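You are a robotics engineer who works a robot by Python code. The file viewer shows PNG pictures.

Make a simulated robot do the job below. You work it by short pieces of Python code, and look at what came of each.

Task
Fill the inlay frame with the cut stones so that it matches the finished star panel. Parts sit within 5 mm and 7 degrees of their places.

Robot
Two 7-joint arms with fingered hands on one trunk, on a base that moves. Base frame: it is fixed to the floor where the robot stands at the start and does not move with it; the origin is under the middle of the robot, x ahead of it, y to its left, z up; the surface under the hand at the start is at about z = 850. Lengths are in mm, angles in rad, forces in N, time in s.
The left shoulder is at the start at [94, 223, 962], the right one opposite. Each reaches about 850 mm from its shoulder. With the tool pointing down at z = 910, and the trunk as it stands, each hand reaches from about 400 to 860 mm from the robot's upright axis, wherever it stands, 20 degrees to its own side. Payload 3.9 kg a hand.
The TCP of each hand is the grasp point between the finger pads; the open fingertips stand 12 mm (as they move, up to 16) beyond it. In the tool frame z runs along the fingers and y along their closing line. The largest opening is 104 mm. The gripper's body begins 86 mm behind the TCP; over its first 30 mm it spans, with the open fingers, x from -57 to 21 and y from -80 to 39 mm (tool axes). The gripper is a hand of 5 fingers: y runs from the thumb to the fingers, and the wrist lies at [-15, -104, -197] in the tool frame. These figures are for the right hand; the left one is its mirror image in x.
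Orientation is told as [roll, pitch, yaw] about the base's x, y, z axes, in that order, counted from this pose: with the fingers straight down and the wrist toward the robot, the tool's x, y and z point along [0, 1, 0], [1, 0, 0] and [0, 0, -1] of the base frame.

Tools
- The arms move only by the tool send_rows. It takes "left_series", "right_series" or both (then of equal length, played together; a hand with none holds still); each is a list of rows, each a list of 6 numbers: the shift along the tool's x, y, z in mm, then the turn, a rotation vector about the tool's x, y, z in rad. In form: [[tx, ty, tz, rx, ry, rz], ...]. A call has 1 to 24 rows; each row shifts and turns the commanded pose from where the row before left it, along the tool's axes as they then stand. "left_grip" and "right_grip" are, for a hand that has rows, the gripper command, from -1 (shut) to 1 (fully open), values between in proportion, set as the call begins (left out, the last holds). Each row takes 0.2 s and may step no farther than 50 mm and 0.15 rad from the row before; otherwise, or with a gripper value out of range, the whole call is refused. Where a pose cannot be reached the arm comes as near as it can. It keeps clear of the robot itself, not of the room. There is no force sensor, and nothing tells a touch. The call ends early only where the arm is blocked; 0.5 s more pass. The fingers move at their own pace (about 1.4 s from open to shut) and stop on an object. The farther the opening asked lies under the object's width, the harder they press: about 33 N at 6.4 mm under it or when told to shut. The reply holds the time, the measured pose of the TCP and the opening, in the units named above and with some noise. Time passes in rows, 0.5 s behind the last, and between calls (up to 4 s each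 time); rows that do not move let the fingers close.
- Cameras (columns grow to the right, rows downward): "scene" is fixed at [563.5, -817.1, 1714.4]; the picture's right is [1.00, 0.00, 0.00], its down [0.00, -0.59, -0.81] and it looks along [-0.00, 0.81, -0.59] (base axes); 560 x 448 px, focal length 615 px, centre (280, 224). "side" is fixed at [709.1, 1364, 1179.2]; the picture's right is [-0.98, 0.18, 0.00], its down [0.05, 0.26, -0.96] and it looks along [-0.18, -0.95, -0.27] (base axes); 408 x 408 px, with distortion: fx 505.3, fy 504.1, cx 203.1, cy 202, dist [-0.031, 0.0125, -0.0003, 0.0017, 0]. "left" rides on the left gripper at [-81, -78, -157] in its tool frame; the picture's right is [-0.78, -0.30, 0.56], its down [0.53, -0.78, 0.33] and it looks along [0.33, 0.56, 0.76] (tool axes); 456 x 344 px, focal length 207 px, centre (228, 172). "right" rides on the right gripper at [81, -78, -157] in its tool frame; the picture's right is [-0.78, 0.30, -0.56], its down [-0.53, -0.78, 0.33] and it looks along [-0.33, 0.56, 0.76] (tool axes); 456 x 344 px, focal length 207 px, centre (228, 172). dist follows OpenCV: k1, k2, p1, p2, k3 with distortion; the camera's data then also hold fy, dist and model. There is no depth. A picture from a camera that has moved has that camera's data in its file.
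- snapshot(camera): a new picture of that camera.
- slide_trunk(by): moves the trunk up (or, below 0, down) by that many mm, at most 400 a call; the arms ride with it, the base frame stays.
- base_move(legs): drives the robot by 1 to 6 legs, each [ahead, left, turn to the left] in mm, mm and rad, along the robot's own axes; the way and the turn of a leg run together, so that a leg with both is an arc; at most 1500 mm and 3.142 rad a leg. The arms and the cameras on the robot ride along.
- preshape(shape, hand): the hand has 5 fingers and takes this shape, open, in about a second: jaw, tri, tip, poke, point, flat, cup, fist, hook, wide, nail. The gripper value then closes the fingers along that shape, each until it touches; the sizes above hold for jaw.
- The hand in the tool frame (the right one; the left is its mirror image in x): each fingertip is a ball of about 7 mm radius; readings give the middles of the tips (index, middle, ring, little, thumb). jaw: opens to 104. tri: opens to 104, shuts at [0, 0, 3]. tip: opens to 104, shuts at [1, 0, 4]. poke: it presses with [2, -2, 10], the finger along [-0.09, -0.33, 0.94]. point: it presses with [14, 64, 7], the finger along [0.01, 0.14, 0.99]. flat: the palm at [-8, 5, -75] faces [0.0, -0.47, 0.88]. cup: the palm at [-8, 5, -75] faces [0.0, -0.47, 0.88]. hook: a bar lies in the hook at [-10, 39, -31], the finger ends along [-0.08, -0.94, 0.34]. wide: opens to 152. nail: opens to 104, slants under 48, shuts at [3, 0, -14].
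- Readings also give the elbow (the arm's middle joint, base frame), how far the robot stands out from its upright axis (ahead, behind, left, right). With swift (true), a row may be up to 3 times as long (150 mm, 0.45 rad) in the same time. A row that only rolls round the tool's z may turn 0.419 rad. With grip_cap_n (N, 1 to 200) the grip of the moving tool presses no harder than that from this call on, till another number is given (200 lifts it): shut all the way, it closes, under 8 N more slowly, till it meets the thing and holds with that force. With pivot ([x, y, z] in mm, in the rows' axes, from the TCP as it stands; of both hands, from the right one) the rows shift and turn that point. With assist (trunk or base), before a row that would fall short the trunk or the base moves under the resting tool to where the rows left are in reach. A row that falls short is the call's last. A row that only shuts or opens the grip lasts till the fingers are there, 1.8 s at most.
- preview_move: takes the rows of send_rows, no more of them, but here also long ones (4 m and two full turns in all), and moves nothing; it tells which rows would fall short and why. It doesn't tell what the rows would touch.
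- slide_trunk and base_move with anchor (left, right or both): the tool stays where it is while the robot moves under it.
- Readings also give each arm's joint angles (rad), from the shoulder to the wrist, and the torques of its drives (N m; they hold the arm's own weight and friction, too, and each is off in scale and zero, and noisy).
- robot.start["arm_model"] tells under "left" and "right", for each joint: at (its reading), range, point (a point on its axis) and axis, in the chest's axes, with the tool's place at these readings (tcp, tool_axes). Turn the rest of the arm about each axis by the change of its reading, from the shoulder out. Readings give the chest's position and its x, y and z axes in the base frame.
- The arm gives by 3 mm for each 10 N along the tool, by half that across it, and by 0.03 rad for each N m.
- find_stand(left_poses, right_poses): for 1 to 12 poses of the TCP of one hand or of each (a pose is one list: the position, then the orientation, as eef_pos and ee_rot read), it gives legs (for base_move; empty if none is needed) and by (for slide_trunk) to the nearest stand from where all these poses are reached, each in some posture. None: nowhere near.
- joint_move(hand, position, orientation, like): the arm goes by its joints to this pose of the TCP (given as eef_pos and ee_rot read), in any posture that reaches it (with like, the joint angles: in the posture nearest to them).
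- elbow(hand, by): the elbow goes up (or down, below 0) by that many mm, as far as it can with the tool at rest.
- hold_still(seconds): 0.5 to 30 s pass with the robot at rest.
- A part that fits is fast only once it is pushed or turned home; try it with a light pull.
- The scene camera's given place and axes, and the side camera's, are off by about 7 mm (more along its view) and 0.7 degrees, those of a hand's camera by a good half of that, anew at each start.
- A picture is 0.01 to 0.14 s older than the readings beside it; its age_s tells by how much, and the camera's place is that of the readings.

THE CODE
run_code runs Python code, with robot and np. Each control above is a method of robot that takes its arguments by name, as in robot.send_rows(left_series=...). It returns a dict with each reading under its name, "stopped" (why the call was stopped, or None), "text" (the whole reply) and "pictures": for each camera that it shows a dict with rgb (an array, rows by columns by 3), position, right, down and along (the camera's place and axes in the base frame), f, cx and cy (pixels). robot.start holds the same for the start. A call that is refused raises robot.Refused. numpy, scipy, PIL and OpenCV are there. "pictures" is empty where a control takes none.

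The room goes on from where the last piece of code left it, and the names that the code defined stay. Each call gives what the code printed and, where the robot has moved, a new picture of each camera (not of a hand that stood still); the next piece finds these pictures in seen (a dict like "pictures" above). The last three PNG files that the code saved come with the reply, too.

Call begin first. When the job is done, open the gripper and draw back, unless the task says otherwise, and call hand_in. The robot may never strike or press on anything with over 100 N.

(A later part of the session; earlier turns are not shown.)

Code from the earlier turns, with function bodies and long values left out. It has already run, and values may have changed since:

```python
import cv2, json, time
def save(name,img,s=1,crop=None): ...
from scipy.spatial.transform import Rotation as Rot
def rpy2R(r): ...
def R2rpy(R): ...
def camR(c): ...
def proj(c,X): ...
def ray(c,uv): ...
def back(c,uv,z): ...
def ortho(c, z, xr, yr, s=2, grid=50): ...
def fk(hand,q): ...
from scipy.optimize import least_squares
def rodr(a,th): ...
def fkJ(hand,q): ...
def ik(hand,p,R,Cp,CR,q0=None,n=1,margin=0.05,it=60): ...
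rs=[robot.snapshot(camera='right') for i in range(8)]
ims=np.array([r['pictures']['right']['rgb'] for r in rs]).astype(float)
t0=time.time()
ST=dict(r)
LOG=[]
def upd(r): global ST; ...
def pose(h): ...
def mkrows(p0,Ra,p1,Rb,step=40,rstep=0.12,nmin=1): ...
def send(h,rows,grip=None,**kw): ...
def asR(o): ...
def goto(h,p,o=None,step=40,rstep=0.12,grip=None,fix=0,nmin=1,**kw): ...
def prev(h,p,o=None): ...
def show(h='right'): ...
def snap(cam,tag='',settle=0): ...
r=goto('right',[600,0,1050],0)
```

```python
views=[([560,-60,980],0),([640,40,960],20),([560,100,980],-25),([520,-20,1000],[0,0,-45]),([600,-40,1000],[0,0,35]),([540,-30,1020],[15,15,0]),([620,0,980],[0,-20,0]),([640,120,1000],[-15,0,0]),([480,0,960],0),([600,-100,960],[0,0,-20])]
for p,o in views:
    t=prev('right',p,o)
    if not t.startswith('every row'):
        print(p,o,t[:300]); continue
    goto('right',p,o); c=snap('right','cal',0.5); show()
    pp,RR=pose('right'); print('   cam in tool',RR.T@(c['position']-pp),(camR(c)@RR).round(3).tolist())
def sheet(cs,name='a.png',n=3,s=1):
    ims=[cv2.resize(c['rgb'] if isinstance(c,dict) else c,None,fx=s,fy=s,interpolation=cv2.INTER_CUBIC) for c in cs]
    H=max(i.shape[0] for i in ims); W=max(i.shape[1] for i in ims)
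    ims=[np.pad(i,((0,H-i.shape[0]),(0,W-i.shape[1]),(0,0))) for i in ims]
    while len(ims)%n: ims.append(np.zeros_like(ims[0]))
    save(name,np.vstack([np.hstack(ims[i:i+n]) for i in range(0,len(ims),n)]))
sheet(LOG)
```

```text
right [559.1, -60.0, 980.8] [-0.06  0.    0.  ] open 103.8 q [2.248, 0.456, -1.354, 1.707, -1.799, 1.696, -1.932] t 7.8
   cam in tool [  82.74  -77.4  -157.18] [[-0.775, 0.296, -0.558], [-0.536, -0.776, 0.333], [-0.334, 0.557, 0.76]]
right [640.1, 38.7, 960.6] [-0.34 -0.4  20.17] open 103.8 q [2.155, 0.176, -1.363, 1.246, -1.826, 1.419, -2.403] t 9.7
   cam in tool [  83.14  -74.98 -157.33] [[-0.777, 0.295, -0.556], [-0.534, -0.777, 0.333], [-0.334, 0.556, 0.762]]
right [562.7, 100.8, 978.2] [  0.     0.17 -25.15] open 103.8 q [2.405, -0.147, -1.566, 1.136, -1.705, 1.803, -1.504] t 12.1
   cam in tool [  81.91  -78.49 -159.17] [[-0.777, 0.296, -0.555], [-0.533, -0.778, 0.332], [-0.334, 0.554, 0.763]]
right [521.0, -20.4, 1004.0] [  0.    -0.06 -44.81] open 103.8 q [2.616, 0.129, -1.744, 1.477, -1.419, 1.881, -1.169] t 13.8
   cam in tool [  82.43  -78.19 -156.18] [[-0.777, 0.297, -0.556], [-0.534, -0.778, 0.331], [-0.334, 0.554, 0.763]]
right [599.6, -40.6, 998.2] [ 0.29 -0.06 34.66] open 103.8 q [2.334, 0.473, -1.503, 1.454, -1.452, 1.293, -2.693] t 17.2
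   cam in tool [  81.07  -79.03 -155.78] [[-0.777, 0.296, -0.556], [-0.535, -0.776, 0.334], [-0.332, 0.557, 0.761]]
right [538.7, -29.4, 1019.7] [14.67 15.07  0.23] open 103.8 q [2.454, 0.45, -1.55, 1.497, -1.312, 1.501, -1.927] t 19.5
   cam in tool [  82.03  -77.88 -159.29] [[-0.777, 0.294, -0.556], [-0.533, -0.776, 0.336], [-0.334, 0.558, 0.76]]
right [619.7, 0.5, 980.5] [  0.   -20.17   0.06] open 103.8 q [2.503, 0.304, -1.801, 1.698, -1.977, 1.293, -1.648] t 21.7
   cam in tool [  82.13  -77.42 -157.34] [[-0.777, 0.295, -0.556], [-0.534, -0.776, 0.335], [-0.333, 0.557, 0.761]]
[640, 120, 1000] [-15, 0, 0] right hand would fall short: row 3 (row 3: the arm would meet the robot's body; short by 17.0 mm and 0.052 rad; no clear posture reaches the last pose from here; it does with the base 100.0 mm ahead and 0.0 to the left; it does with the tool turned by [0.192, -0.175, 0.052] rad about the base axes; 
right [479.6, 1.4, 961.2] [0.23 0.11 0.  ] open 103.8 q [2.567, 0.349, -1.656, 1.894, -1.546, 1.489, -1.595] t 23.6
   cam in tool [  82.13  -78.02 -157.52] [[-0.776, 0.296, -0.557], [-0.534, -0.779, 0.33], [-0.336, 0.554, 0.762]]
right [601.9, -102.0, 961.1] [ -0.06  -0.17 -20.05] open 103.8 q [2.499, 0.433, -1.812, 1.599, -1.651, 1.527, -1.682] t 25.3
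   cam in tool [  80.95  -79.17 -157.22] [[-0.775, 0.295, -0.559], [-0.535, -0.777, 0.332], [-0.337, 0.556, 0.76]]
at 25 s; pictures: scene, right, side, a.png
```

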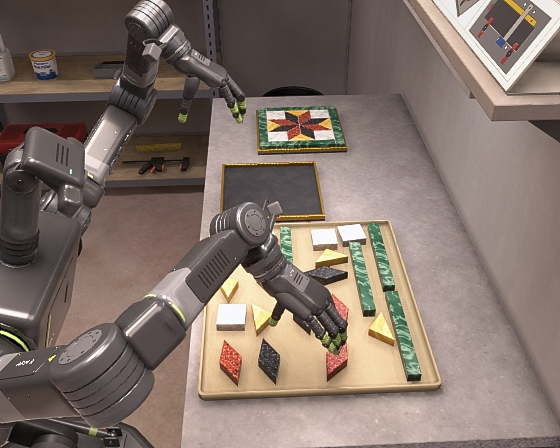

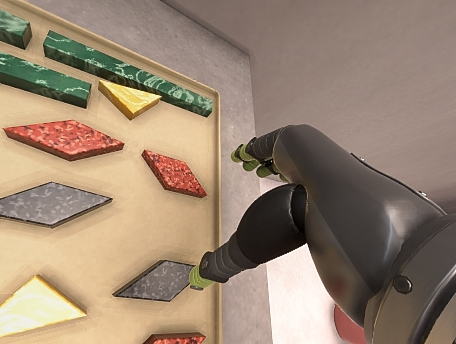

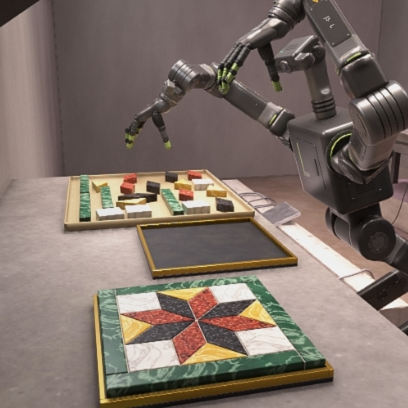

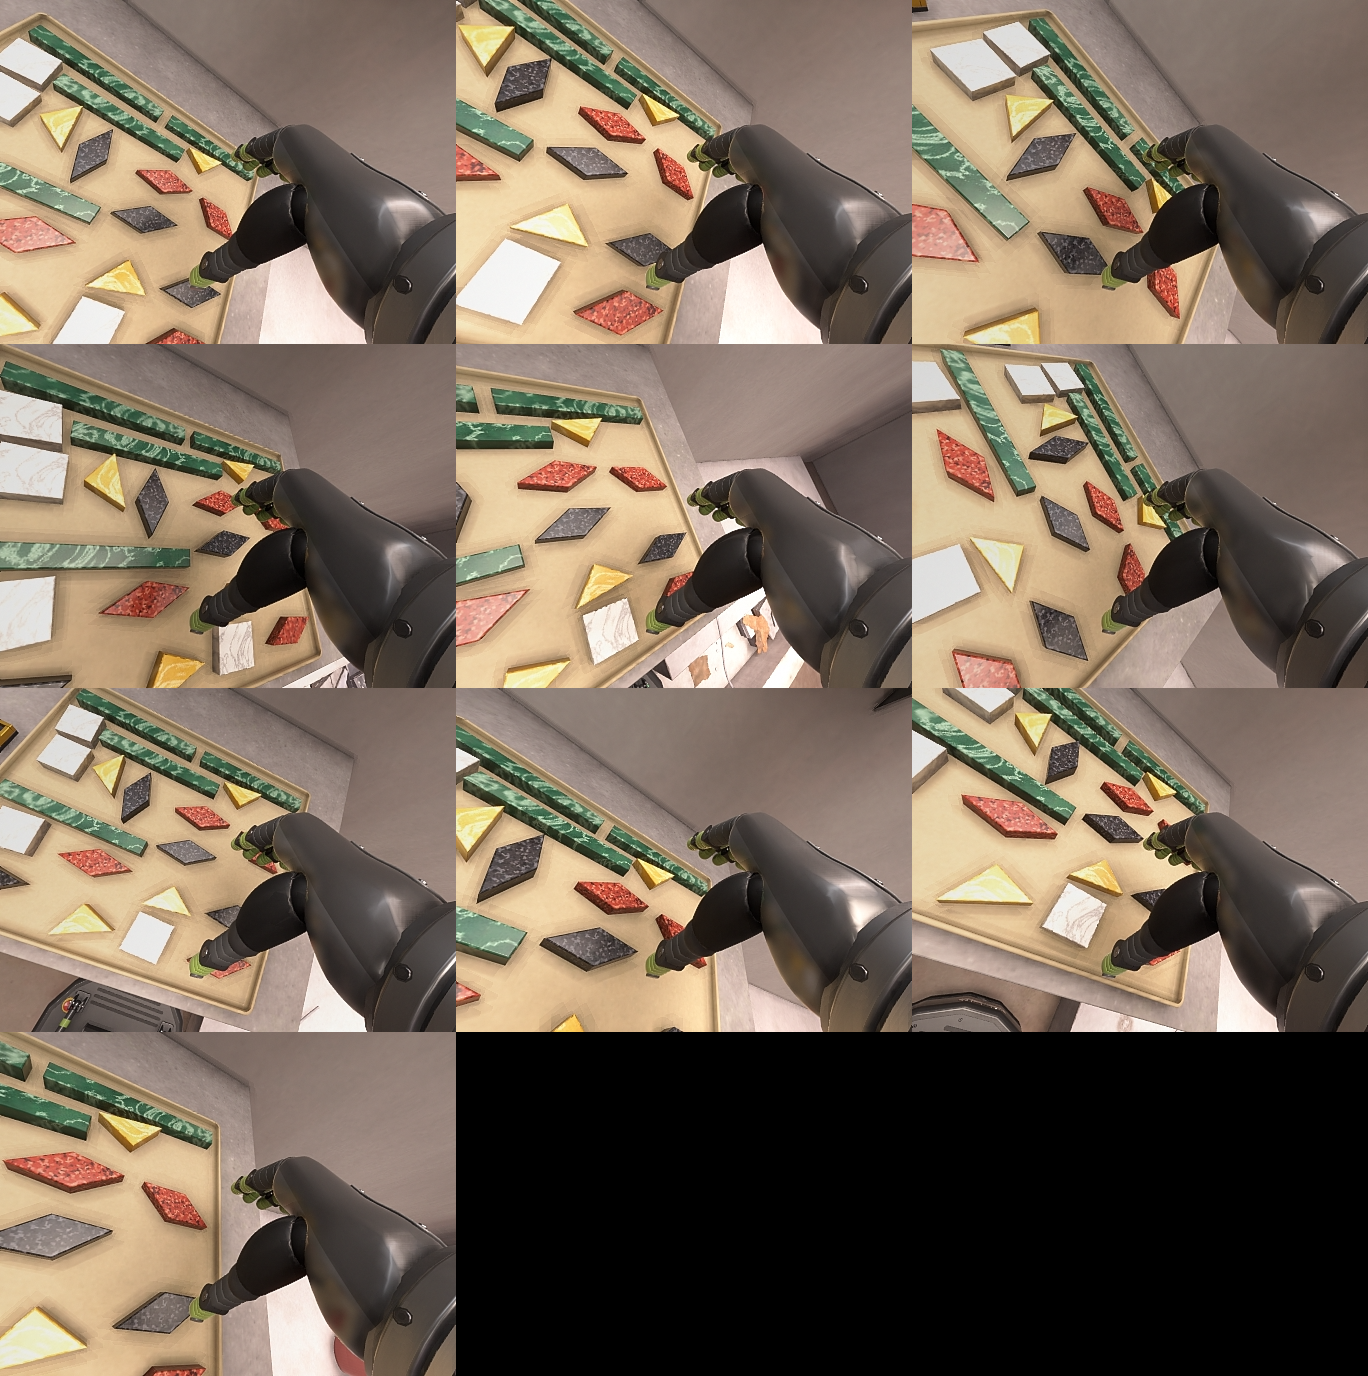

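```python
cs=robot.snapshot(camera='scene')['pictures']['scene']
sheet([ortho(LOG[i],875,(400,840),(-160,340),1.5) for i in (0,6,3,8)],'a.png',2)
save('b.png',ortho(cs,875,(400,840),(-160,340),2))
```

```text
at 25 s; pictures: a.png, b.png
```

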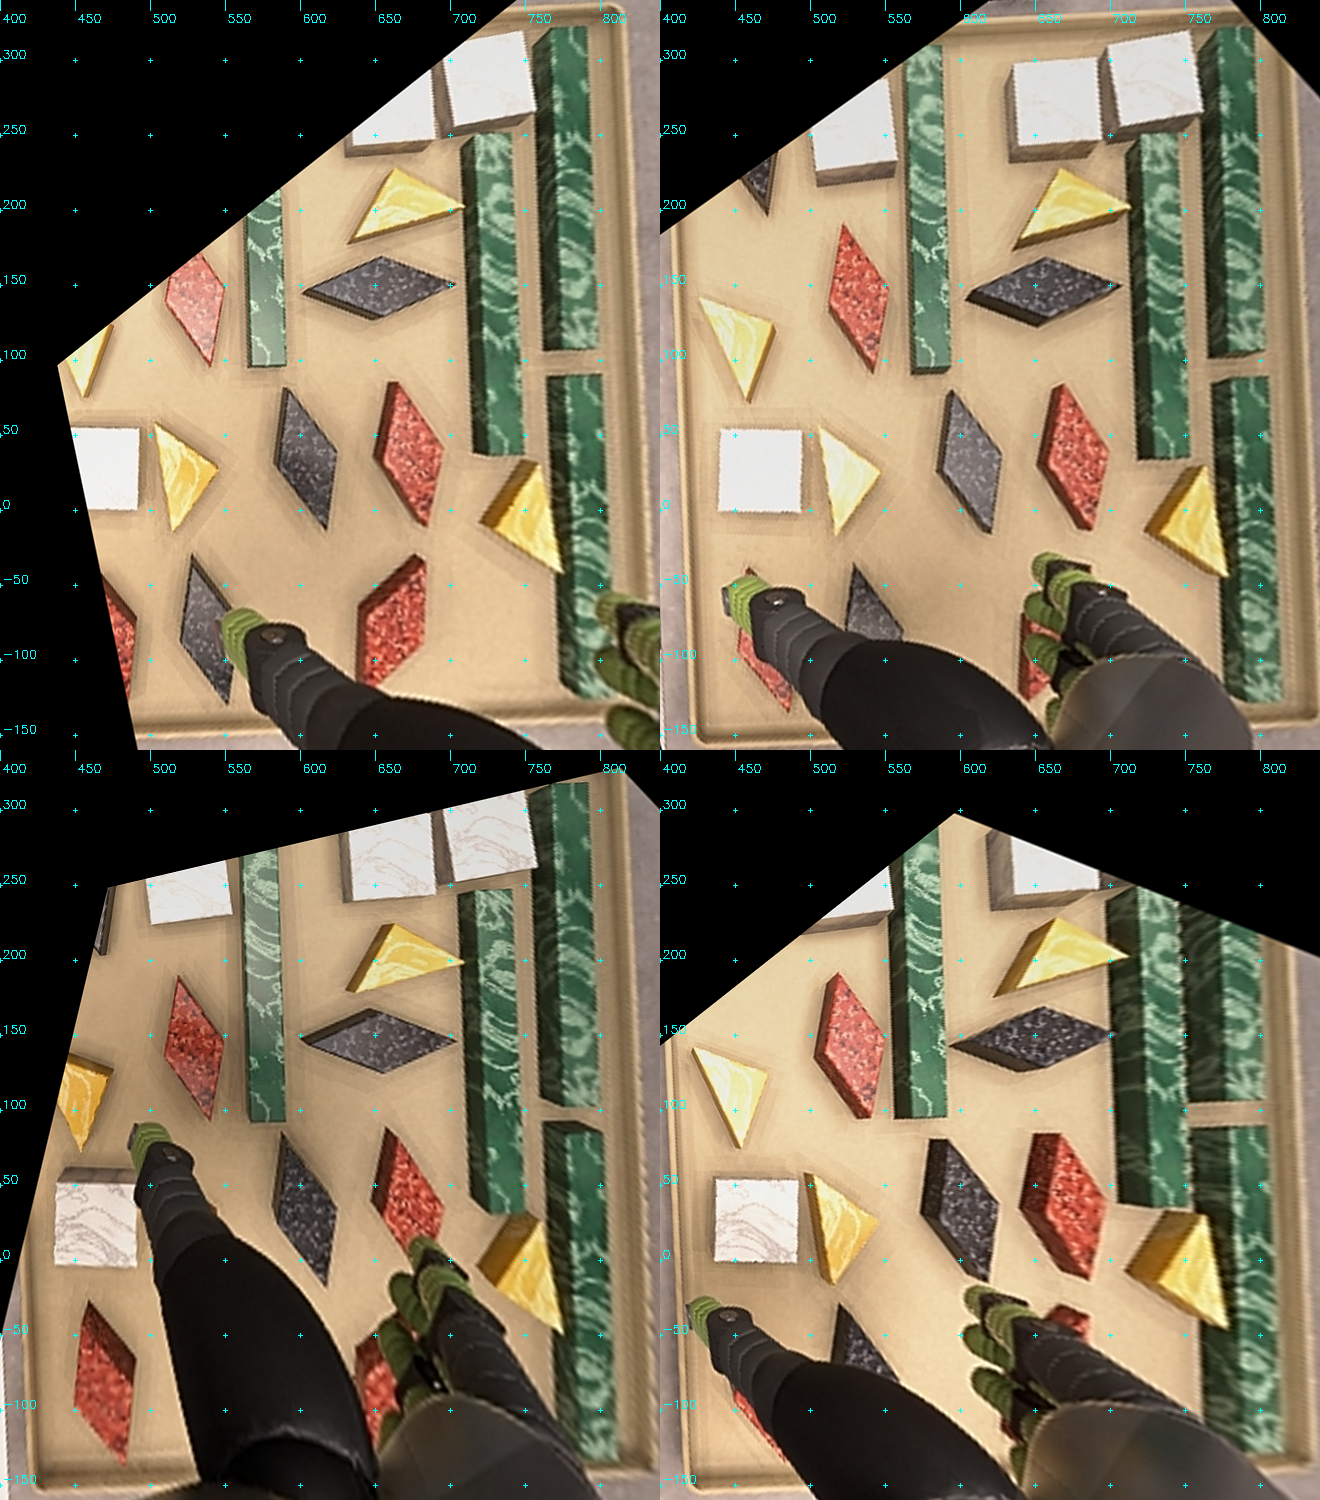

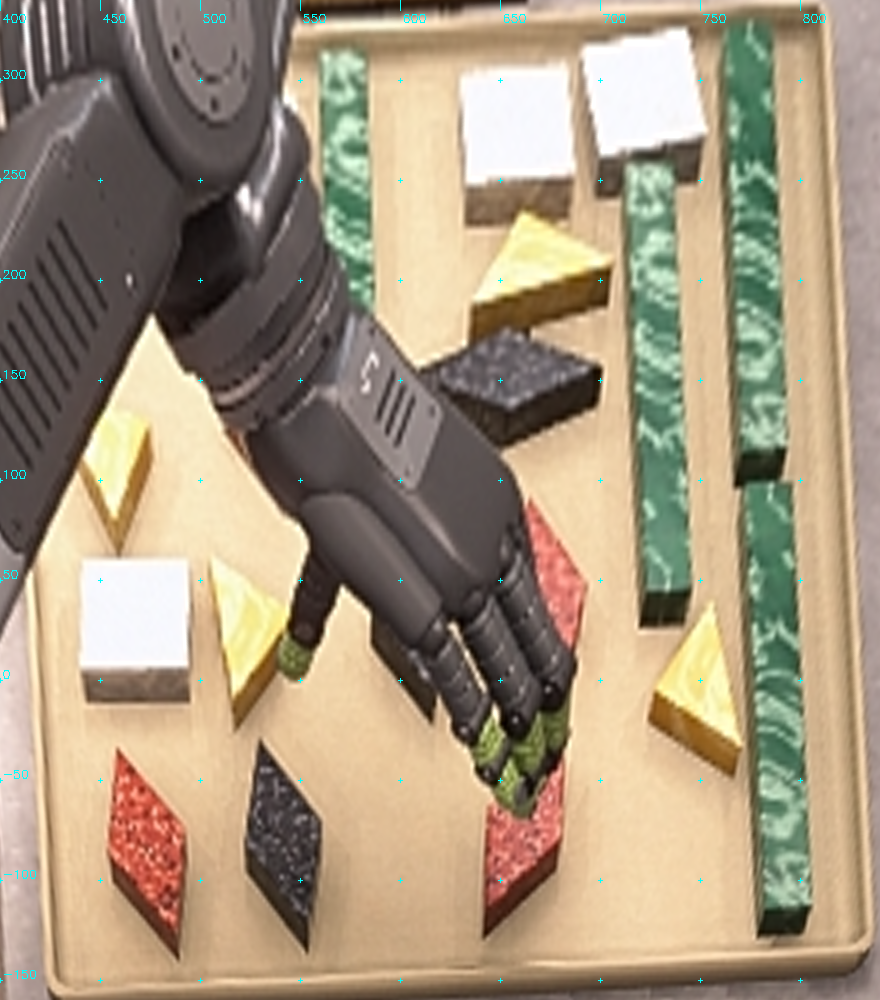

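```python
from scipy.ndimage import map_coordinates, gaussian_filter1d
DIM=dict(a=54.,s=54.5,h=37.5,L=215.,w=25.)
def shape(k,D=None):
    D=D or DIM
    if k in 'RK':
        A=D['a']*np.cos(np.pi/8); B=D['a']*np.sin(np.pi/8); return np.array([[A,0],[0,B],[-A,0],[0,-B]])
    if k=='W': s=D['s']/2; return np.array([[s,-s],[s,s],[-s,s],[-s,-s]])
    if k=='Y': h=D['h']; return np.array([[2*h/3,0],[-h/3,h],[-h/3,-h]])
    if k=='G': L=D['L']/2; w=D['w']/2; return np.array([[L,-w],[L,w],[-L,w],[-L,-w]])
def r2(t): t=np.radians(t); return np.array([[np.cos(t),-np.sin(t)],[np.sin(t),np.cos(t)]])
def poly(k,ps,D=None): return shape(k,D)@r2(ps[2]).T+np.array(ps[:2])
def prism(pl,z0,z1): return np.r_[np.c_[pl,np.full(len(pl),z1)],np.c_[pl,np.full(len(pl),z0)]]  # top first
def planes(V):
    n=len(V)//2; N=[]; up=V[0]-V[n]; up=up/np.linalg.norm(up)
    for i in range(n):
        e=V[(i+1)%n]-V[i]; m=np.cross(e,up); N.append(m/np.linalg.norm(m))
    N=np.array(N+[up,-up]); d=np.r_[(N[:n]*V[:n]).sum(1),up@V[0],-up@V[n]]
    return N,d
def occluded(C,X,PL,grow=0.0):
    # is the segment C->X blocked by any convex body
    out=np.zeros(len(X),bool); D=X-C
    for N,d in PL:
        den=D@N.T; num=(d+grow-N@C)[None,:]
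        with np.errstate(divide='ignore',invalid='ignore'): t=num/den
        t0=np.where(den<0,t,-np.inf).max(1); t1=np.where(den>0,t,np.inf).min(1)
        out|=(t0<t1)&(t0<0.999)&(t1>0)
    return out
def vis_edges(V,c,minw=2.5,bottom=True,vertical=False):
    n=len(V)//2; N,d=planes(V); f=N@c['position']-d>0; uv=proj(c,V); E=[]
    for i in range(n):
        j=(i+1)%n; t=uv[j]-uv[i]; L=np.linalg.norm(t)
        if L<4 or uv[[i,j,n+i,n+j]].min()<-5000: continue
        nn=np.array([-t[1],t[0]])/L; w=abs(((uv[n+i]+uv[n+j]-uv[i]-uv[j])/2)@nn)
        if not f[i]: E.append((i,j,'sil',99))
        elif w>=minw:
            E.append((i,j,'in',w))
            if bottom: E.append((n+i,n+j,'bot',w))
    if vertical:
        for i in range(n):
            if f[i]!=f[i-1]: E.append((i,n+i,'vert',99))
    return E
def profile(c,uv,nn,R,ds=0.25):
    s=np.arange(-R-1.5,R+1.5+1e-6,ds); pts=uv[:,None,:]+s[None,:,None]*nn
    if 'fl' not in c: c['fl']=c['rgb'].astype(np.float32)
    im=cv2.remap(c['fl'],(pts[...,0]+PIX).astype(np.float32),(pts[...,1]+PIX).astype(np.float32),cv2.INTER_LINEAR,borderMode=cv2.BORDER_REPLICATE)
    return s,im.mean(0)
PIX=-0.5
def measure(c,V,PL,R=4,seg=14,mask=None,kinds=('sil','in','bot'),minw=2.5,gmin=10,trim=2.0,grow=0.5,only=None):
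    # returns list of (i,j,t,point uv,normal,weight,kind)
    out=[]; H,W=c['rgb'].shape[:2]
    for i,j,kind,w in vis_edges(V,c,minw,vertical='vert' in kinds):
        if kind not in kinds or (only is not None and i not in only): continue
        e=proj(c,V[[i,j]]); L=np.linalg.norm(e[1]-e[0])
        if L<5 or L>3000: continue
        t=np.linspace(trim/L,1-trim/L,max(3,int(L))); X=V[i]+t[:,None]*(V[j]-V[i]); uv=proj(c,X)
        ok=(uv[:,0]>3)&(uv[:,0]<W-3)&(uv[:,1]>3)&(uv[:,1]<H-3)
        if not ok.any(): continue
        if PL: ok&=~occluded(c['position'],X,PL,grow)
        if mask is not None:
            ui=np.clip(uv.astype(int),0,[W-1,H-1]); ok&=~mask[ui[:,1],ui[:,0]]
        idx=np.where(ok)[0]
        if len(idx)<4: continue
        tt=(e[1]-e[0])/L; nn=np.array([-tt[1],tt[0]])
        for run in np.split(idx,np.where(np.diff(idx)>1)[0]+1):
            if len(run)<4: continue
            for ch in np.array_split(run,max(1,int(round(len(run)/seg)))):
                Rr=min(R,max(1.2,w*0.55)); s,pr=profile(c,uv[ch],nn,Rr)
                g=np.linalg.norm(gaussian_filter1d(pr,2.0,axis=0,order=1,mode='nearest'),axis=1)/0.25
                sc=g*np.exp(-0.5*(s/(Rr*1.0))**2); pk=[k for k in range(1,len(s)-1) if g[k]>=g[k-1] and g[k]>g[k+1] and abs(s[k])<=Rr]
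                if not pk: continue
                k=max(pk,key=lambda k:sc[k])
                if g[k]<gmin: continue
                off=s[k]+0.25*0.5*(g[k-1]-g[k+1])/(g[k-1]-2*g[k]+g[k+1])
                tm=t[ch].mean(); um=proj(c,V[i]+tm*(V[j]-V[i]))
                out.append((i,j,tm,um+off*nn,nn,np.sqrt(len(ch)/14)*min(1,g[k]/35),kind))
    return out
def packm(m):
    return dict(i=np.array([x[0] for x in m],int),j=np.array([x[1] for x in m],int),t=np.array([x[2] for x in m]),u=np.array([x[3] for x in m]).reshape(-1,2),n=np.array([x[4] for x in m]).reshape(-1,2),w=np.array([x[5] for x in m]),kind=[x[6] for x in m])
def resid(c,V,m):
    X=V[m['i']]+m['t'][:,None]*(V[m['j']]-V[m['i']]); return ((proj(c,X)-m['u'])*m['n']).sum(1)*m['w']
def camfrom(c,p,Rc):
    d=dict(c); d['position']=np.array(p); d['right'],d['down'],d['along']=Rc[0],Rc[1],Rc[2]; return d
def orth(M): u,_,v=np.linalg.svd(M); return u@v
def cadj(c,x):  # x: shift (camera axes, mm), turn (camera axes, mrad)
    Rc=orth(camR(c)); return camfrom(c,c['position']+Rc.T@x[:3],(Rc.T@Rot.from_rotvec(x[3:]/1000).as_matrix()).T)
def overlay(c,Vs,s=3,crop=None,col=(0,255,255),ms=None,allv=False):
    im=cv2.resize(c['rgb'],None,fx=s,fy=s,interpolation=cv2.INTER_CUBIC)
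    f=lambda u:tuple(np.round(((np.array(u)+PIX+0.5)*s-0.5)*16).astype(int).tolist())
    for V in Vs:
        uv=proj(c,V)
        if np.abs(uv).max()>3000: continue
        for i,j,k,w in vis_edges(V,c,0,bottom=allv,vertical=allv): cv2.line(im,f(uv[i]),f(uv[j]),col,1,cv2.LINE_AA,4)
    for m in ms or []:
        for u in m['u']: cv2.circle(im,f(u),32,(255,0,255),-1,cv2.LINE_AA,4)
    if crop: im=im[crop[1]*s:crop[3]*s,crop[0]*s:crop[2]*s]
    return im
TR=dict(R1=[532.5,141,102],R2=[678,36,102],R3=[665,-78,69],R4=[472,-85,107],K1=[657,147,2],K2=[607,33,106],K3=[540,-80,104],K4=[458,249,104],
 W1=[466,26,0],W2=[527,255,4],W3=[664,272,2],W4=[730,289,9],Y1=[454,114,25],Y2=[523,23,8],Y3=[672,204,105],Y4=[758,-10,190],G1=[578,203,91],G2=[733,143,92],G3=[783,214,92],G4=[792,-20,92])
ZT,ZB=875.,855.
def pmask(pts,d=5):
    m=np.zeros((344,456),np.uint8); cv2.fillPoly(m,[np.array(pts,np.int32)],1); return cv2.dilate(m,np.ones((2*d+1,2*d+1),np.uint8))>0
MJ=pmask([(230,150),(250,136),(290,122),(310,124),(456,215),(456,344),(365,344),(310,250),(255,268),(205,291),(187,287),(190,266),(235,232),(250,200),(275,188),(245,172),(230,162)])
Vs={k:prism(poly(k[0],v),ZB,ZT) for k,v in TR.items()}
save('a.png',overlay(LOG[6],Vs.values(),3,allv=True))
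```

```text
at 25 s; pictures: a.png
```

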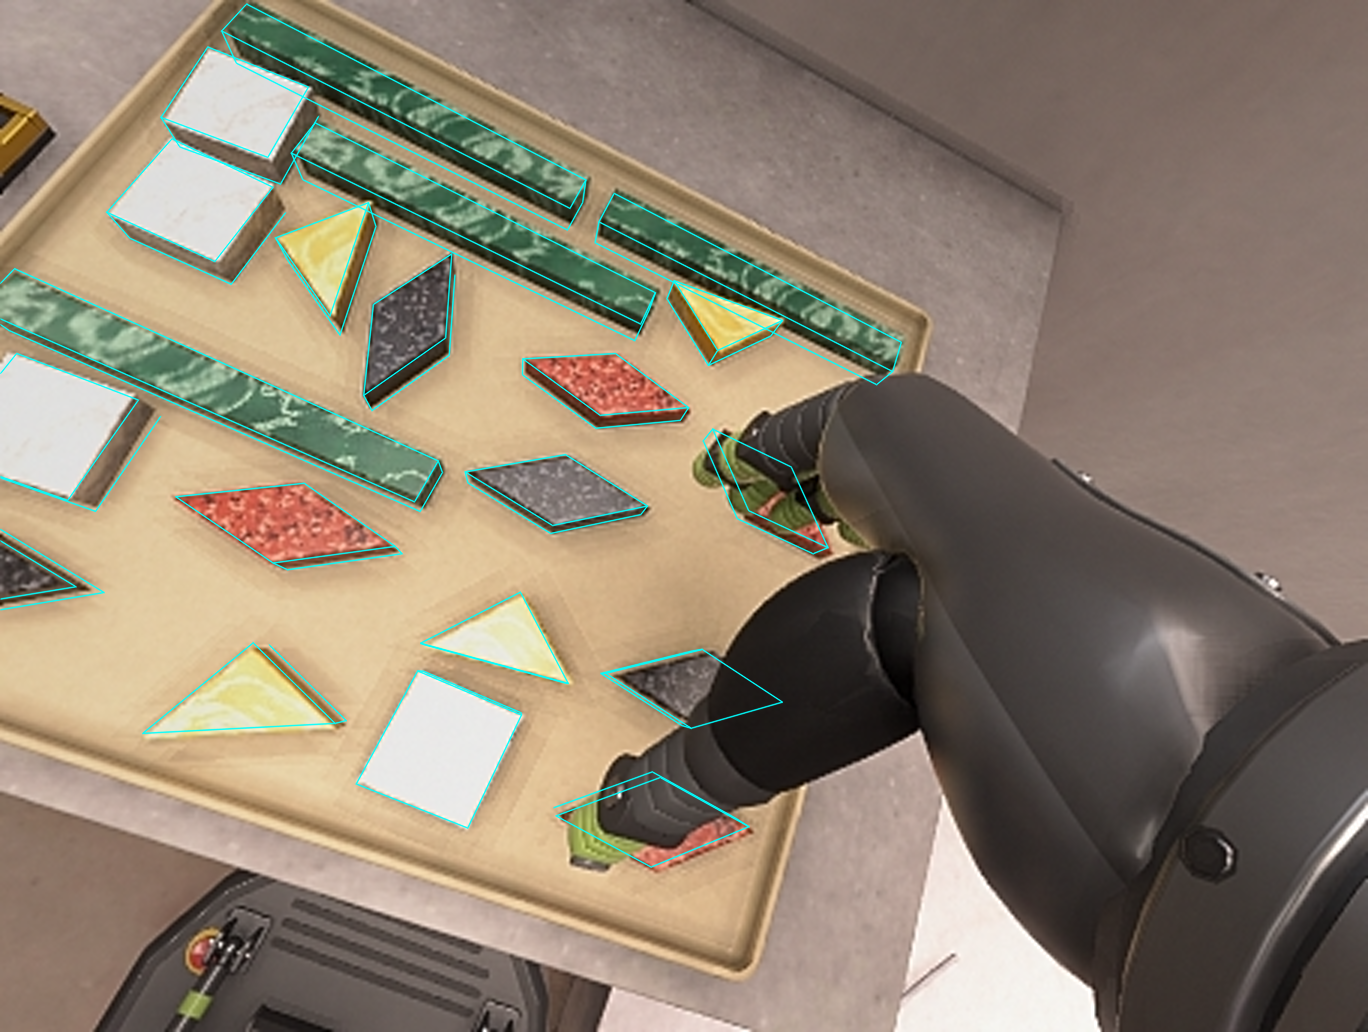

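```python
def gn(fun,x0,it=4,eps=1e-3,hub=0.4,nrob=None):
    x=np.array(x0,float)
    for k in range(it):
        r=fun(x); J=np.stack([(fun(x+eps*e)-r)/eps for e in np.eye(len(x))],1)
        for kk in range(6):
            dx=np.zeros(len(x)) if kk==0 else dx
            rr=r+J@dx; w=1/(1+(rr/hub)**2)
            if nrob is not None: w[nrob:]=1
            A=J.T@(J*w[:,None]); dx=-np.linalg.solve(A+1e-9*np.eye(len(x)),J.T@(w*r))
        x=x+dx
        if np.abs(dx).max()<0.01: break
    return x,fun(x),np.linalg.inv(A+1e-9*np.eye(len(x)))
names=list(TR); views=LOG[:10]; nv=len(views)
def unpack(x):
    ps=x[:60].reshape(20,3); D=dict(zip('a s h L w'.split(),x[60:65])); zt,zb=x[65:67]; he=x[67:73]; dv=x[73:].reshape(nv,6)
    return ps,D,zt,zb,he,dv
x=np.r_[np.array([TR[k] for k in names]).ravel(),[DIM[k] for k in 'a s h L w'.split()],875,858,np.zeros(6),np.zeros(6*nv)]
x00=x.copy()
t0=time.time()
for it,R in enumerate([4,3,2,2]):
    ps,D,zt,zb,he,dv=unpack(x)
    Vl=[prism(poly(k[0],p,D),zb,zt) for k,p in zip(names,ps)]; PLs=[planes(V) for V in Vl]
    off=np.cumsum([0]+[len(V) for V in Vl]); MM=[]
    for v,c in enumerate(views):
        cc=cadj(cadj(c,he),dv[v]); ml=[]
        for n,V in enumerate(Vl):
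            for m in measure(cc,V,PLs[:n]+PLs[n+1:],R=R,mask=MJ): ml.append((m[0]+off[n],m[1]+off[n])+m[2:])
        MM.append(packm(ml))
    nr=sum(len(m['t']) for m in MM)
    def fun(x):
        ps,D,zt,zb,he,dv=unpack(x); V=np.concatenate([prism(poly(k[0],p,D),zb,zt) for k,p in zip(names,ps)])
        return np.concatenate([resid(cadj(cadj(c,he),dv[v]),V,MM[v]) for v,c in enumerate(views)]+[(dv/np.array([1,1,1,2,2,2])).ravel()*0.3,he/np.array([4,4,4,7,7,7])*0.3,(x[:67]-x00[:67])*0.01])
    x,r,C=gn(fun,x,it=2,nrob=nr,hub=[1,0.6,0.4,0.3][it])
    ps,D,zt,zb,he,dv=unpack(x); print(it,nr,np.median(np.abs(r[:nr])),D,zt,zb,he,time.time()-t0)
print(dv); print(np.sqrt(np.diag(C))[60:73]*0.3)
for k,p in zip(names,ps): print(k,p)
save('a.png',overlay(cadj(cadj(views[2],he),dv[2]),[prism(poly(k[0],p,D),zb,zt) for k,p in zip(names,ps)],3,allv=True,ms=[MM[2]]))
```

```text
0 2123 0.18730555163042084 {'a': np.float64(52.790333439738916), 's': np.float64(54.38144248136731), 'h': np.float64(37.354177057787766), 'L': np.float64(213.81871500323044), 'w': np.float64(23.424371937436987)} 874.3571970954415 855.654840213118 [ 2.11 -0.71  2.87 -6.28 -9.15 -8.55] 5.884820222854614
1 2207 0.13758916481936964 {'a': np.float64(52.70709822876212), 's': np.float64(54.09425940181751), 'h': np.float64(37.04653769765763), 'L': np.float64(212.23268650299718), 'w': np.float64(23.272779261007535)} 874.3669450956066 855.5542293111105 [ 2.26  2.17  4.51 -5.22 -9.61 -7.42] 11.800976991653442
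2 2218 0.11322473522467373 {'a': np.float64(52.947410797482014), 's': np.float64(54.063204687526785), 'h': np.float64(37.02015084533036), 'L': np.float64(212.09229865323013), 'w': np.float64(23.347881284090107)} 874.4534917911573 855.7688296959866 [ 1.98  2.63  4.44 -4.79 -8.87 -6.89] 17.094112873077393
3 2217 0.10259843584646876 {'a': np.float64(53.05460343110377), 's': np.float64(54.056964494844074), 'h': np.float64(37.038698439142436), 'L': np.float64(212.07267913216276), 'w': np.float64(23.38815485534479)} 874.3901610283147 855.7916236311099 [ 1.9   2.66  4.49 -5.02 -8.52 -6.94] 22.516016960144043
[[ 0.67  0.48  0.13 -0.72 -1.47  0.97]
 [ 0.15  0.35 -0.21 -0.59  0.08  0.22]
 [ 0.87  0.49  0.03 -0.6  -0.9  -0.4 ]
 [-1.21 -0.74  0.06  0.2   1.37 -1.78]
 [ 0.96 -0.24 -0.44  0.11  1.27 -0.35]
 [ 0.61 -0.87 -0.61  0.46 -0.08 -0.12]
 [-0.79  1.17  0.83 -1.08 -0.78  0.06]
 [-0.25 -0.16 -0.11  0.66  0.09 -0.02]
 [-0.17 -0.2   0.37  1.23  1.21  1.14]
 [-0.72 -0.12  0.24 -0.09 -1.48 -0.27]]
[0.24 0.25 0.18 0.98 0.11 2.13 2.17 1.29 1.06 1.57 1.8  1.43 2.34]
R1 [526.24 139.13 103.33]
R2 [670.22  32.9  101.08]
R3 [658.83 -82.62  65.47]
R4 [467.39 -89.63 107.39]
K1 [649.64 143.91   1.6 ]
K2 [600.95  29.55 105.2 ]
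K3 [536.89 -86.31 104.3 ]
K4 [454.87 243.26 104.46]
W1 [462.24  22.93  -0.79]
W2 [520.77 251.11   7.54]
W3 [655.26 266.2    4.11]
W4 [718.67 281.3    9.89]
Y1 [447.42 109.19  25.4 ]
Y2 [517.93  18.74   9.65]
Y3 [664.11 198.51 105.99]
Y4 [747.82 -11.   191.35]
G1 [571.59 197.3   92.03]
G2 [726.4  138.72  92.6 ]
G3 [775.06 209.11  92.3 ]
G4 [785.99 -19.72  92.74]
at 25 s; pictures: a.png
```

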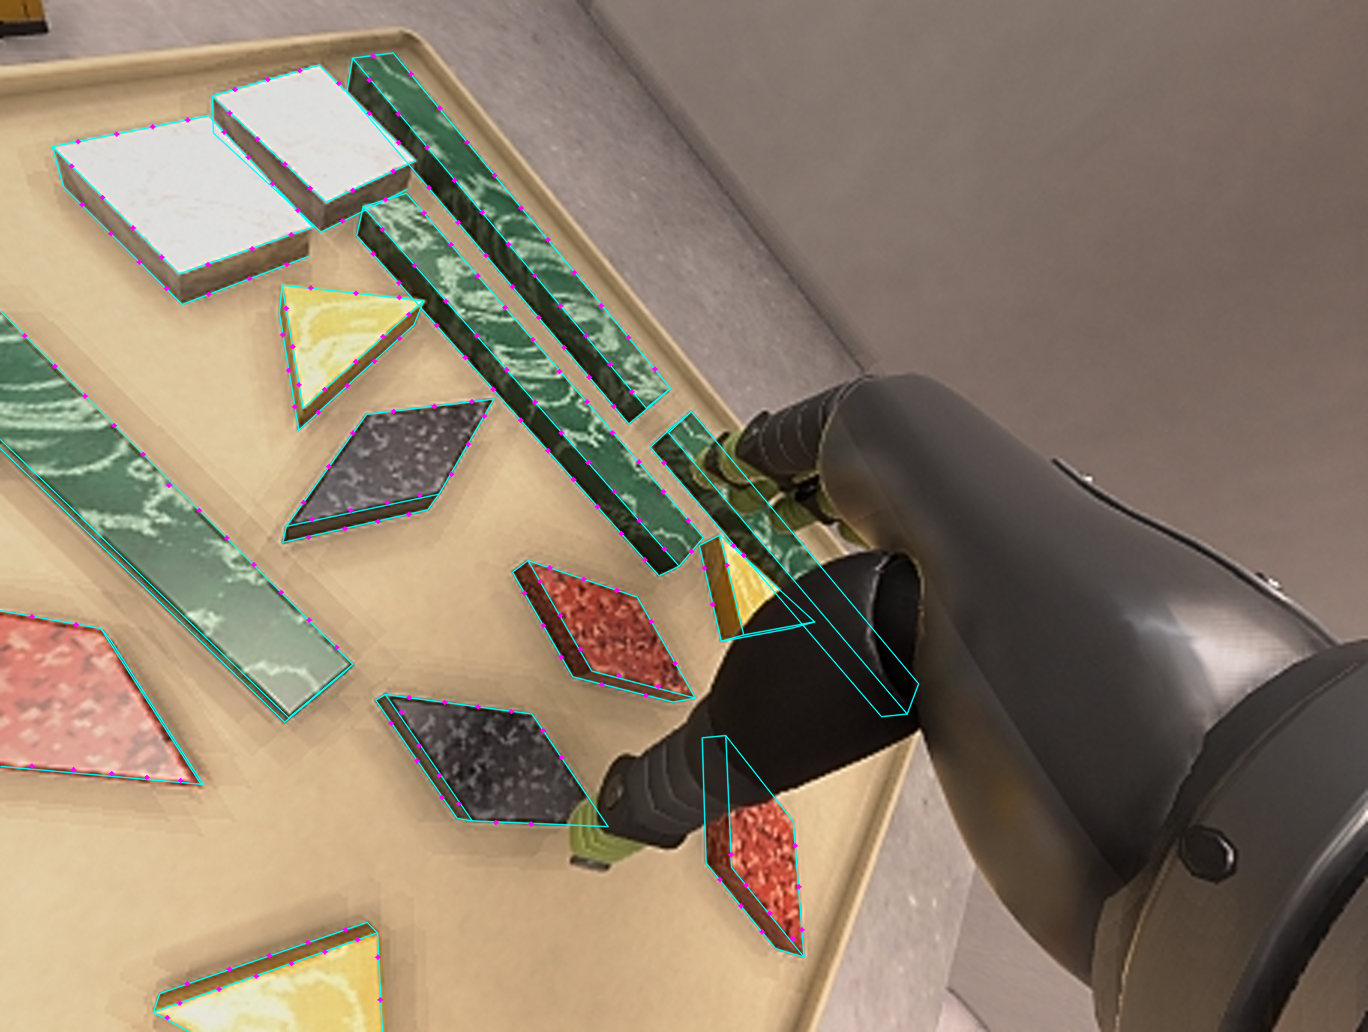

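```python
def T(p,R): M=np.eye(4); M[:3,:3]=R; M[:3,3]=p; return M
def Tc(c): return T(c['position'],orth(camR(c)).T)
def Tr(st,h='right'): return T(st[h+'_eef_pos'],rpy2R(st[h+'_ee_rot']))
def v6(M): return np.r_[M[:3,3],Rot.from_matrix(M[:3,:3]).as_rotvec()*1000]
inv=np.linalg.inv
tg=[([600,0,1050],0),([560,-60,980],0),([640,40,960],20),([560,100,980],-25),([520,-20,1000],[0,0,-45]),([600,-40,1000],[0,0,35]),([540,-30,1020],[15,15,0]),([620,0,980],[0,-20,0]),([480,0,960],0),([600,-100,960],[0,0,-20])]
prevT=T([553.7,-114.7,1148.3],rpy2R([0,0.003,0])); cm=prevT.copy(); CM=[]
for (p,o),c in zip(tg,views):
    cm=cm@inv(prevT)@T(p,asR(o)); CM.append(cm); prevT=Tr(c['st'])
true=[Tc(cadj(cadj(c,he),dv[v])) for v,c in enumerate(views)]
def handeye(A,B):
    # find X,Y: Y*A*X = B
    X0=inv(A[0])@B[0]
    def E(x): return T(x[:3],Rot.from_rotvec(x[3:]/1000).as_matrix())
    def f(x): return np.concatenate([v6(inv(B_)@E(x[6:])@A_@X0@E(x[:6]))/[1,1,1,2,2,2] for A_,B_ in zip(A,B)])
    s=least_squares(f,np.zeros(12)); return X0@E(s.x[:6]),E(s.x[6:]),s.fun.reshape(-1,6)*[1,1,1,2,2,2]
for nm,A in (('reading',[Tr(c['st']) for c in views]),('camera',[Tc(c) for c in views]),('cmd',CM)):
    X,Y,f=handeye(A,true); print(nm,f.std(0),X[:3,3],v6(Y))
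for a,c in zip(CM,views): print(v6(inv(a)@Tr(c['st'])))
```

```text
reading [0.31 0.88 0.61 1.44 1.27 1.07] [  76.49  -77.42 -153.32] [-1.23  4.94  1.53  1.86  1.55 -3.13]
camera [0.67 0.57 0.44 0.73 0.94 0.75] [1.7  3.23 5.21] [-1.18  0.98  1.39 -0.02  1.07 -1.3 ]
cmd [0.95 0.55 0.74 2.64 1.49 1.51] [  77.82  -78.07 -154.43] [-1.41 -3.84  1.19 -2.47  1.3  -0.51]
[-1.  -1.4  0.4  3.   0.   0. ]
[-1.   -2.51 -0.52  3.   -1.   -0.  ]
[-1.34 -3.11 -0.78 -3.85 -5.9  -2.92]
[-1.54  0.67  1.73 -3.9  -1.45 -0.23]
[-0.78  2.05 -2.5  -5.16 -0.04 -3.64]
[-2.26 -0.85 -1.07 -1.89 -0.09  2.22]
[-1.46 -0.87 -0.86  0.12 -5.3  -2.  ]
[-1.05 -0.66 -1.38 -3.34 -2.85 -5.6 ]
[-0.34 -1.44 -1.8  -1.33 -0.61 -4.27]
[-1.4   1.48 -3.13 -4.48 -1.1  -3.33]
at 25 s; pictures: none, as the robot has not moved
```

```python
for k,p in zip(names,ps): TR[k]=p.copy()
DIM.update({k:float(v) for k,v in D.items()}); ZT,ZB=zt,zb; HE={'right':he.copy()}
goto('right',[560,-40,1020],0)
pics=[]
for sh in ('tri','tip','nail','jaw'):
    upd(robot.preshape(shape=sh,hand='right'))
    for g in (1,0.3,0.0,-0.28,-0.55):
        send('right',[[0]*6],grip=g); upd(robot.hold_still(seconds=0.5))
        print(sh,g,ST['right_opening'],ST['right_fingertips'])
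        if g in (0.3,-0.28): pics.append(snap('right','shape %s %g'%(sh,g)))
sheet(pics,'a.png',2,1.5)
```

```text
tri 1 102.2 [[9.5, 57.9, 2.5], [-9.6, 58.0, 3.9], [-25.0, -7.2, -55.2], [-35.8, -7.5, -61.8], [0.0, -60.4, 2.1]]
tri 0.3 67.5 [[9.5, 40.9, 3.8], [-7.6, 40.5, 3.5], [-25.2, -6.7, -55.3], [-35.8, -7.5, -61.8], [0.1, -41.2, 3.3]]
tri 0.0 52.0 [[8.8, 33.7, 3.9], [-9.2, 33.0, 4.2], [-24.9, -7.3, -55.8], [-35.8, -7.5, -61.8], [0.7, -33.7, 3.3]]
tri -0.28 37.1 [[9.7, 24.7, 3.7], [-9.6, 26.1, 3.7], [-24.9, -7.3, -55.8], [-35.8, -7.5, -61.8], [0.3, -27.9, 2.9]]
tri -0.55 21.7 [[8.8, 18.4, 4.3], [-9.6, 18.6, 3.5], [-25.4, -6.7, -56.7], [-35.7, -8.2, -61.6], [-0.6, -19.8, 2.8]]
tip 1 103.8 [[0.7, 59.2, 2.6], [-9.3, -3.8, -47.1], [-25.4, -6.7, -56.7], [-35.7, -8.2, -61.6], [-0.3, -59.6, 2.1]]
tip 0.3 65.5 [[-0.4, 40.3, 3.8], [-9.3, -3.8, -47.1], [-24.8, -6.6, -55.1], [-37.7, -8.5, -60.8], [-0.6, -40.6, 2.4]]
tip 0.0 50.6 [[-0.2, 33.4, 4.5], [-9.3, -3.8, -47.1], [-24.8, -6.6, -55.1], [-35.6, -7.6, -61.8], [0.3, -33.9, 2.3]]
tip -0.28 37.3 [[0.1, 26.0, 4.0], [-9.3, -3.8, -47.1], [-24.8, -6.6, -55.1], [-36.5, -7.6, -62.2], [1.0, -27.1, 3.1]]
tip -0.55 23.4 [[0.5, 18.2, 3.6], [-9.5, -3.7, -46.8], [-24.8, -6.6, -55.1], [-36.5, -8.2, -60.8], [0.1, -19.9, 2.8]]
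nail 1 96.7 [[0.0, 58.9, 2.0], [-9.5, -3.7, -46.8], [-24.8, -6.6, -55.1], [-36.5, -8.2, -60.8], [-0.1, -59.3, 1.3]]
nail 0.3 68.4 [[0.4, 41.2, 0.9], [-9.5, -3.7, -46.8], [-24.8, -6.6, -55.1], [-36.7, -7.6, -61.2], [-2.4, -40.9, 0.0]]
nail 0.0 52.1 [[-0.2, 33.0, -11.4], [-8.4, -4.5, -47.2], [-24.8, -7.1, -54.9], [-36.9, -7.3, -63.1], [0.4, -33.5, -11.5]]
nail -0.28 37.3 [[1.6, 26.2, -13.1], [-9.1, -4.3, -47.3], [-25.1, -7.4, -55.0], [-35.8, -8.5, -62.6], [1.3, -26.8, -15.3]]
nail -0.55 23.0 [[1.9, 19.1, -13.8], [-9.1, -4.3, -47.3], [-25.1, -7.4, -55.0], [-35.8, -8.5, -62.6], [1.6, -19.5, -16.0]]
jaw 1 101.5 [[5.9, 57.3, 2.8], [-10.5, 59.4, 4.1], [-27.4, 60.5, -0.2], [-43.3, 57.0, -18.9], [-1.1, -59.1, 2.0]]
jaw 0.3 66.8 [[6.4, 39.1, 3.3], [-11.2, 41.7, 3.5], [-26.8, 42.0, 0.2], [-43.1, 42.0, -11.5], [0.4, -41.3, 3.7]]
jaw 0.0 51.5 [[5.8, 32.7, 4.0], [-11.4, 32.3, 3.9], [-27.0, 34.4, -0.5], [-43.9, 36.3, -11.8], [0.2, -33.6, 3.1]]
jaw -0.28 36.0 [[5.9, 26.2, 4.1], [-11.6, 26.4, 4.1], [-27.4, 26.2, -0.3], [-43.2, 27.8, -11.9], [0.1, -25.7, 3.3]]
jaw -0.55 22.3 [[4.9, 18.9, 3.4], [-11.2, 18.8, 3.5], [-26.5, 20.5, -0.8], [-42.6, 22.1, -12.1], [0.0, -20.8, 3.0]]
at 63 s; pictures: scene, right, side
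```

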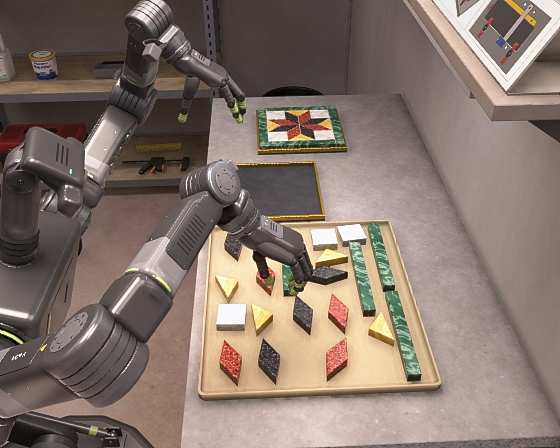

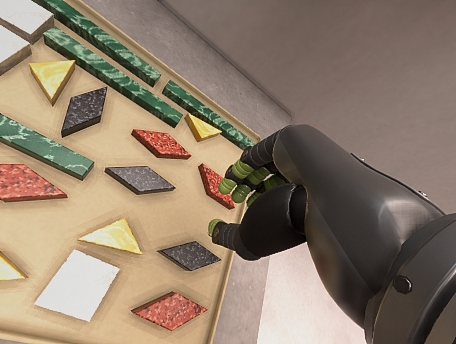

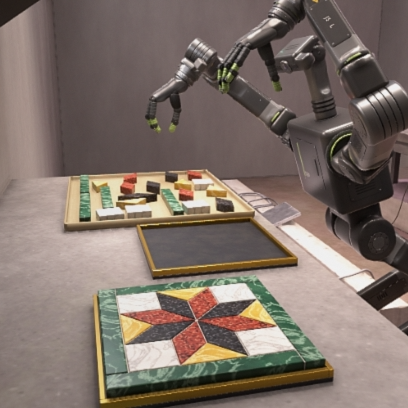

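```python
sheet([c['rgb'][110:300,170:340] for c in pics],'a.png',4,2.4)
```

```text
at 63 s; pictures: a.png
```

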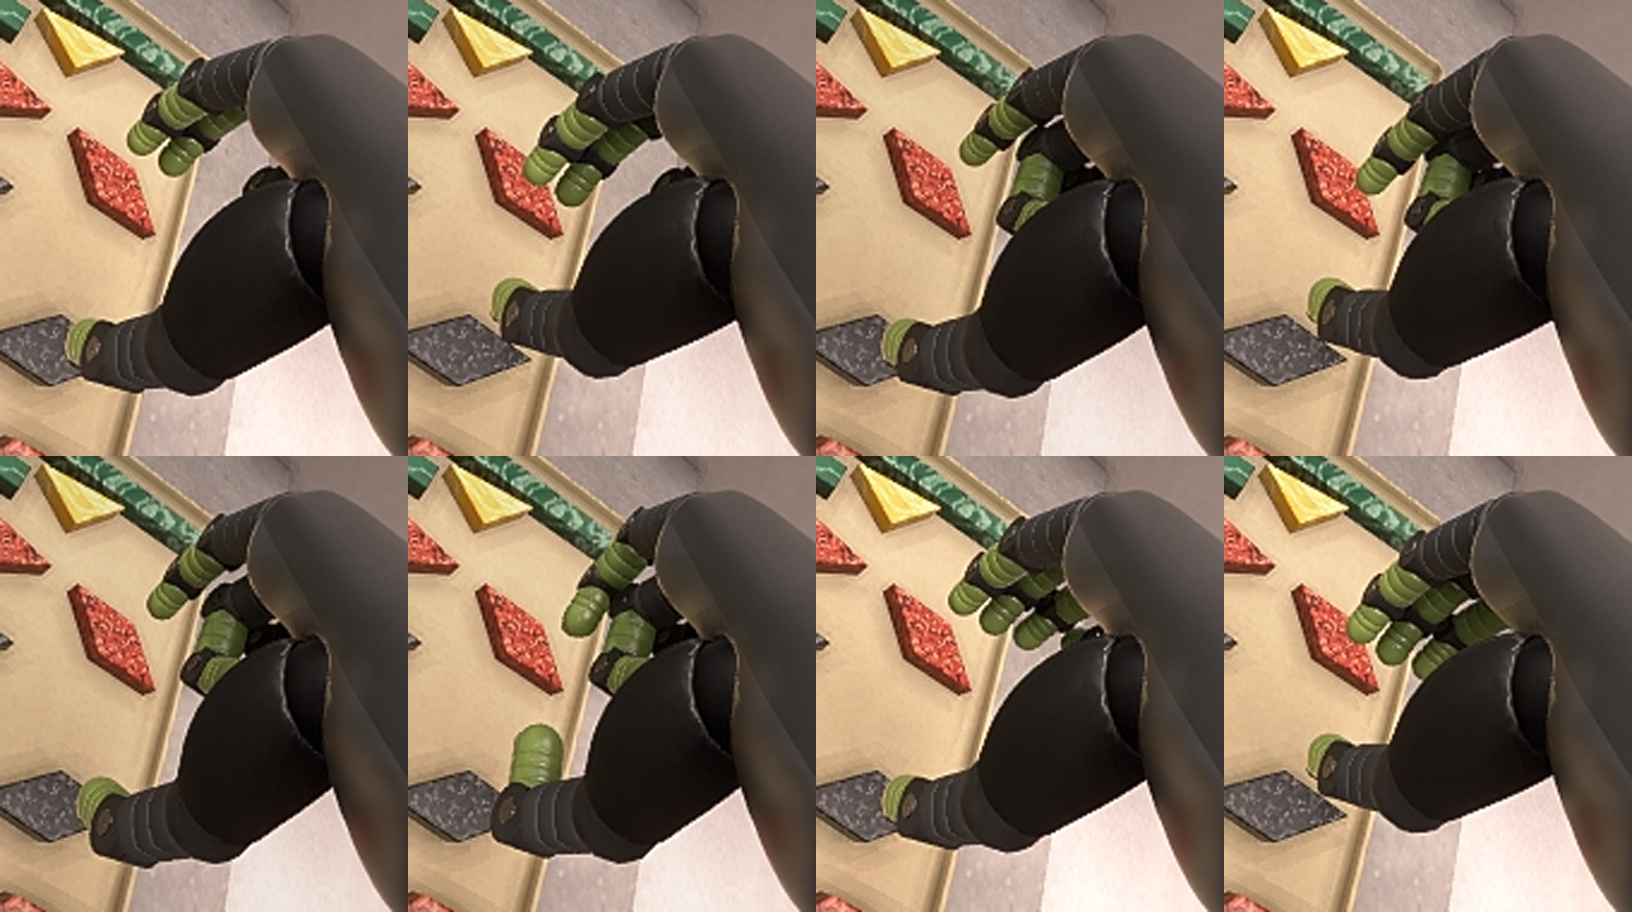

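```python
send('right',[[0]*6],grip=1)
goto('right',[520,-100,1060],0)
r=upd(robot.base_move(legs=[[0,600,0]])); print(r['text'])
```

```text
time: 69.0
left_eef_pos: [418.2, 906.8, 1141.2]
left_ee_rot: [0.0, 0.002, -0.005]
left_opening: 103.9
left_shape: jaw
left_fingertips: [[-6.1, 58.5, 3.9], [11.1, 59.0, 4.1], [27.9, 60.0, 0.2], [42.3, 56.6, -19.5], [0.0, -59.1, 1.6]]
left_joint angles: [2.71, 1.04, -1.281, 1.688, 1.737, -2.011, 0.7]
left_joint torques: [9.06, -4.14, 3.29, -0.85, -0.82, 0.64, 0.05]
left_elbow: [216.4, 1080.9, 1101.1]
right_eef_pos: [519.4, 481.5, 1061.3]
right_ee_rot: [0.004, 0.003, -0.001]
right_opening: 100.7
right_shape: jaw
right_fingertips: [[6.0, 58.7, 1.6], [-10.2, 58.5, 4.2], [-26.6, 59.0, 1.1], [-42.5, 56.8, -19.0], [-0.5, -60.2, 1.9]]
right_joint angles: [2.656, 0.571, -1.618, 1.688, -1.447, 1.581, -2.028]
right_joint torques: [9.62, -2.36, 7.74, -2.75, -1.2, -0.28, 0.13]
right_elbow: [297.1, 205.1, 1165.5]
trunk travel left (down, up): [-101.0, 291.0]
robot x, y, heading: [1.6, 589.3, -0.008]
stands out: [596.0, 446.0, 568.0, 449.0]
chest position: [58.8, 588.2, 973.8]
chest axes: [[0.9551, -0.0047, -0.2963], [0.0049, 1.0, -0.0002], [0.2963, -0.0013, 0.9551]]
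at 69 s; pictures: scene, right, left, side
```

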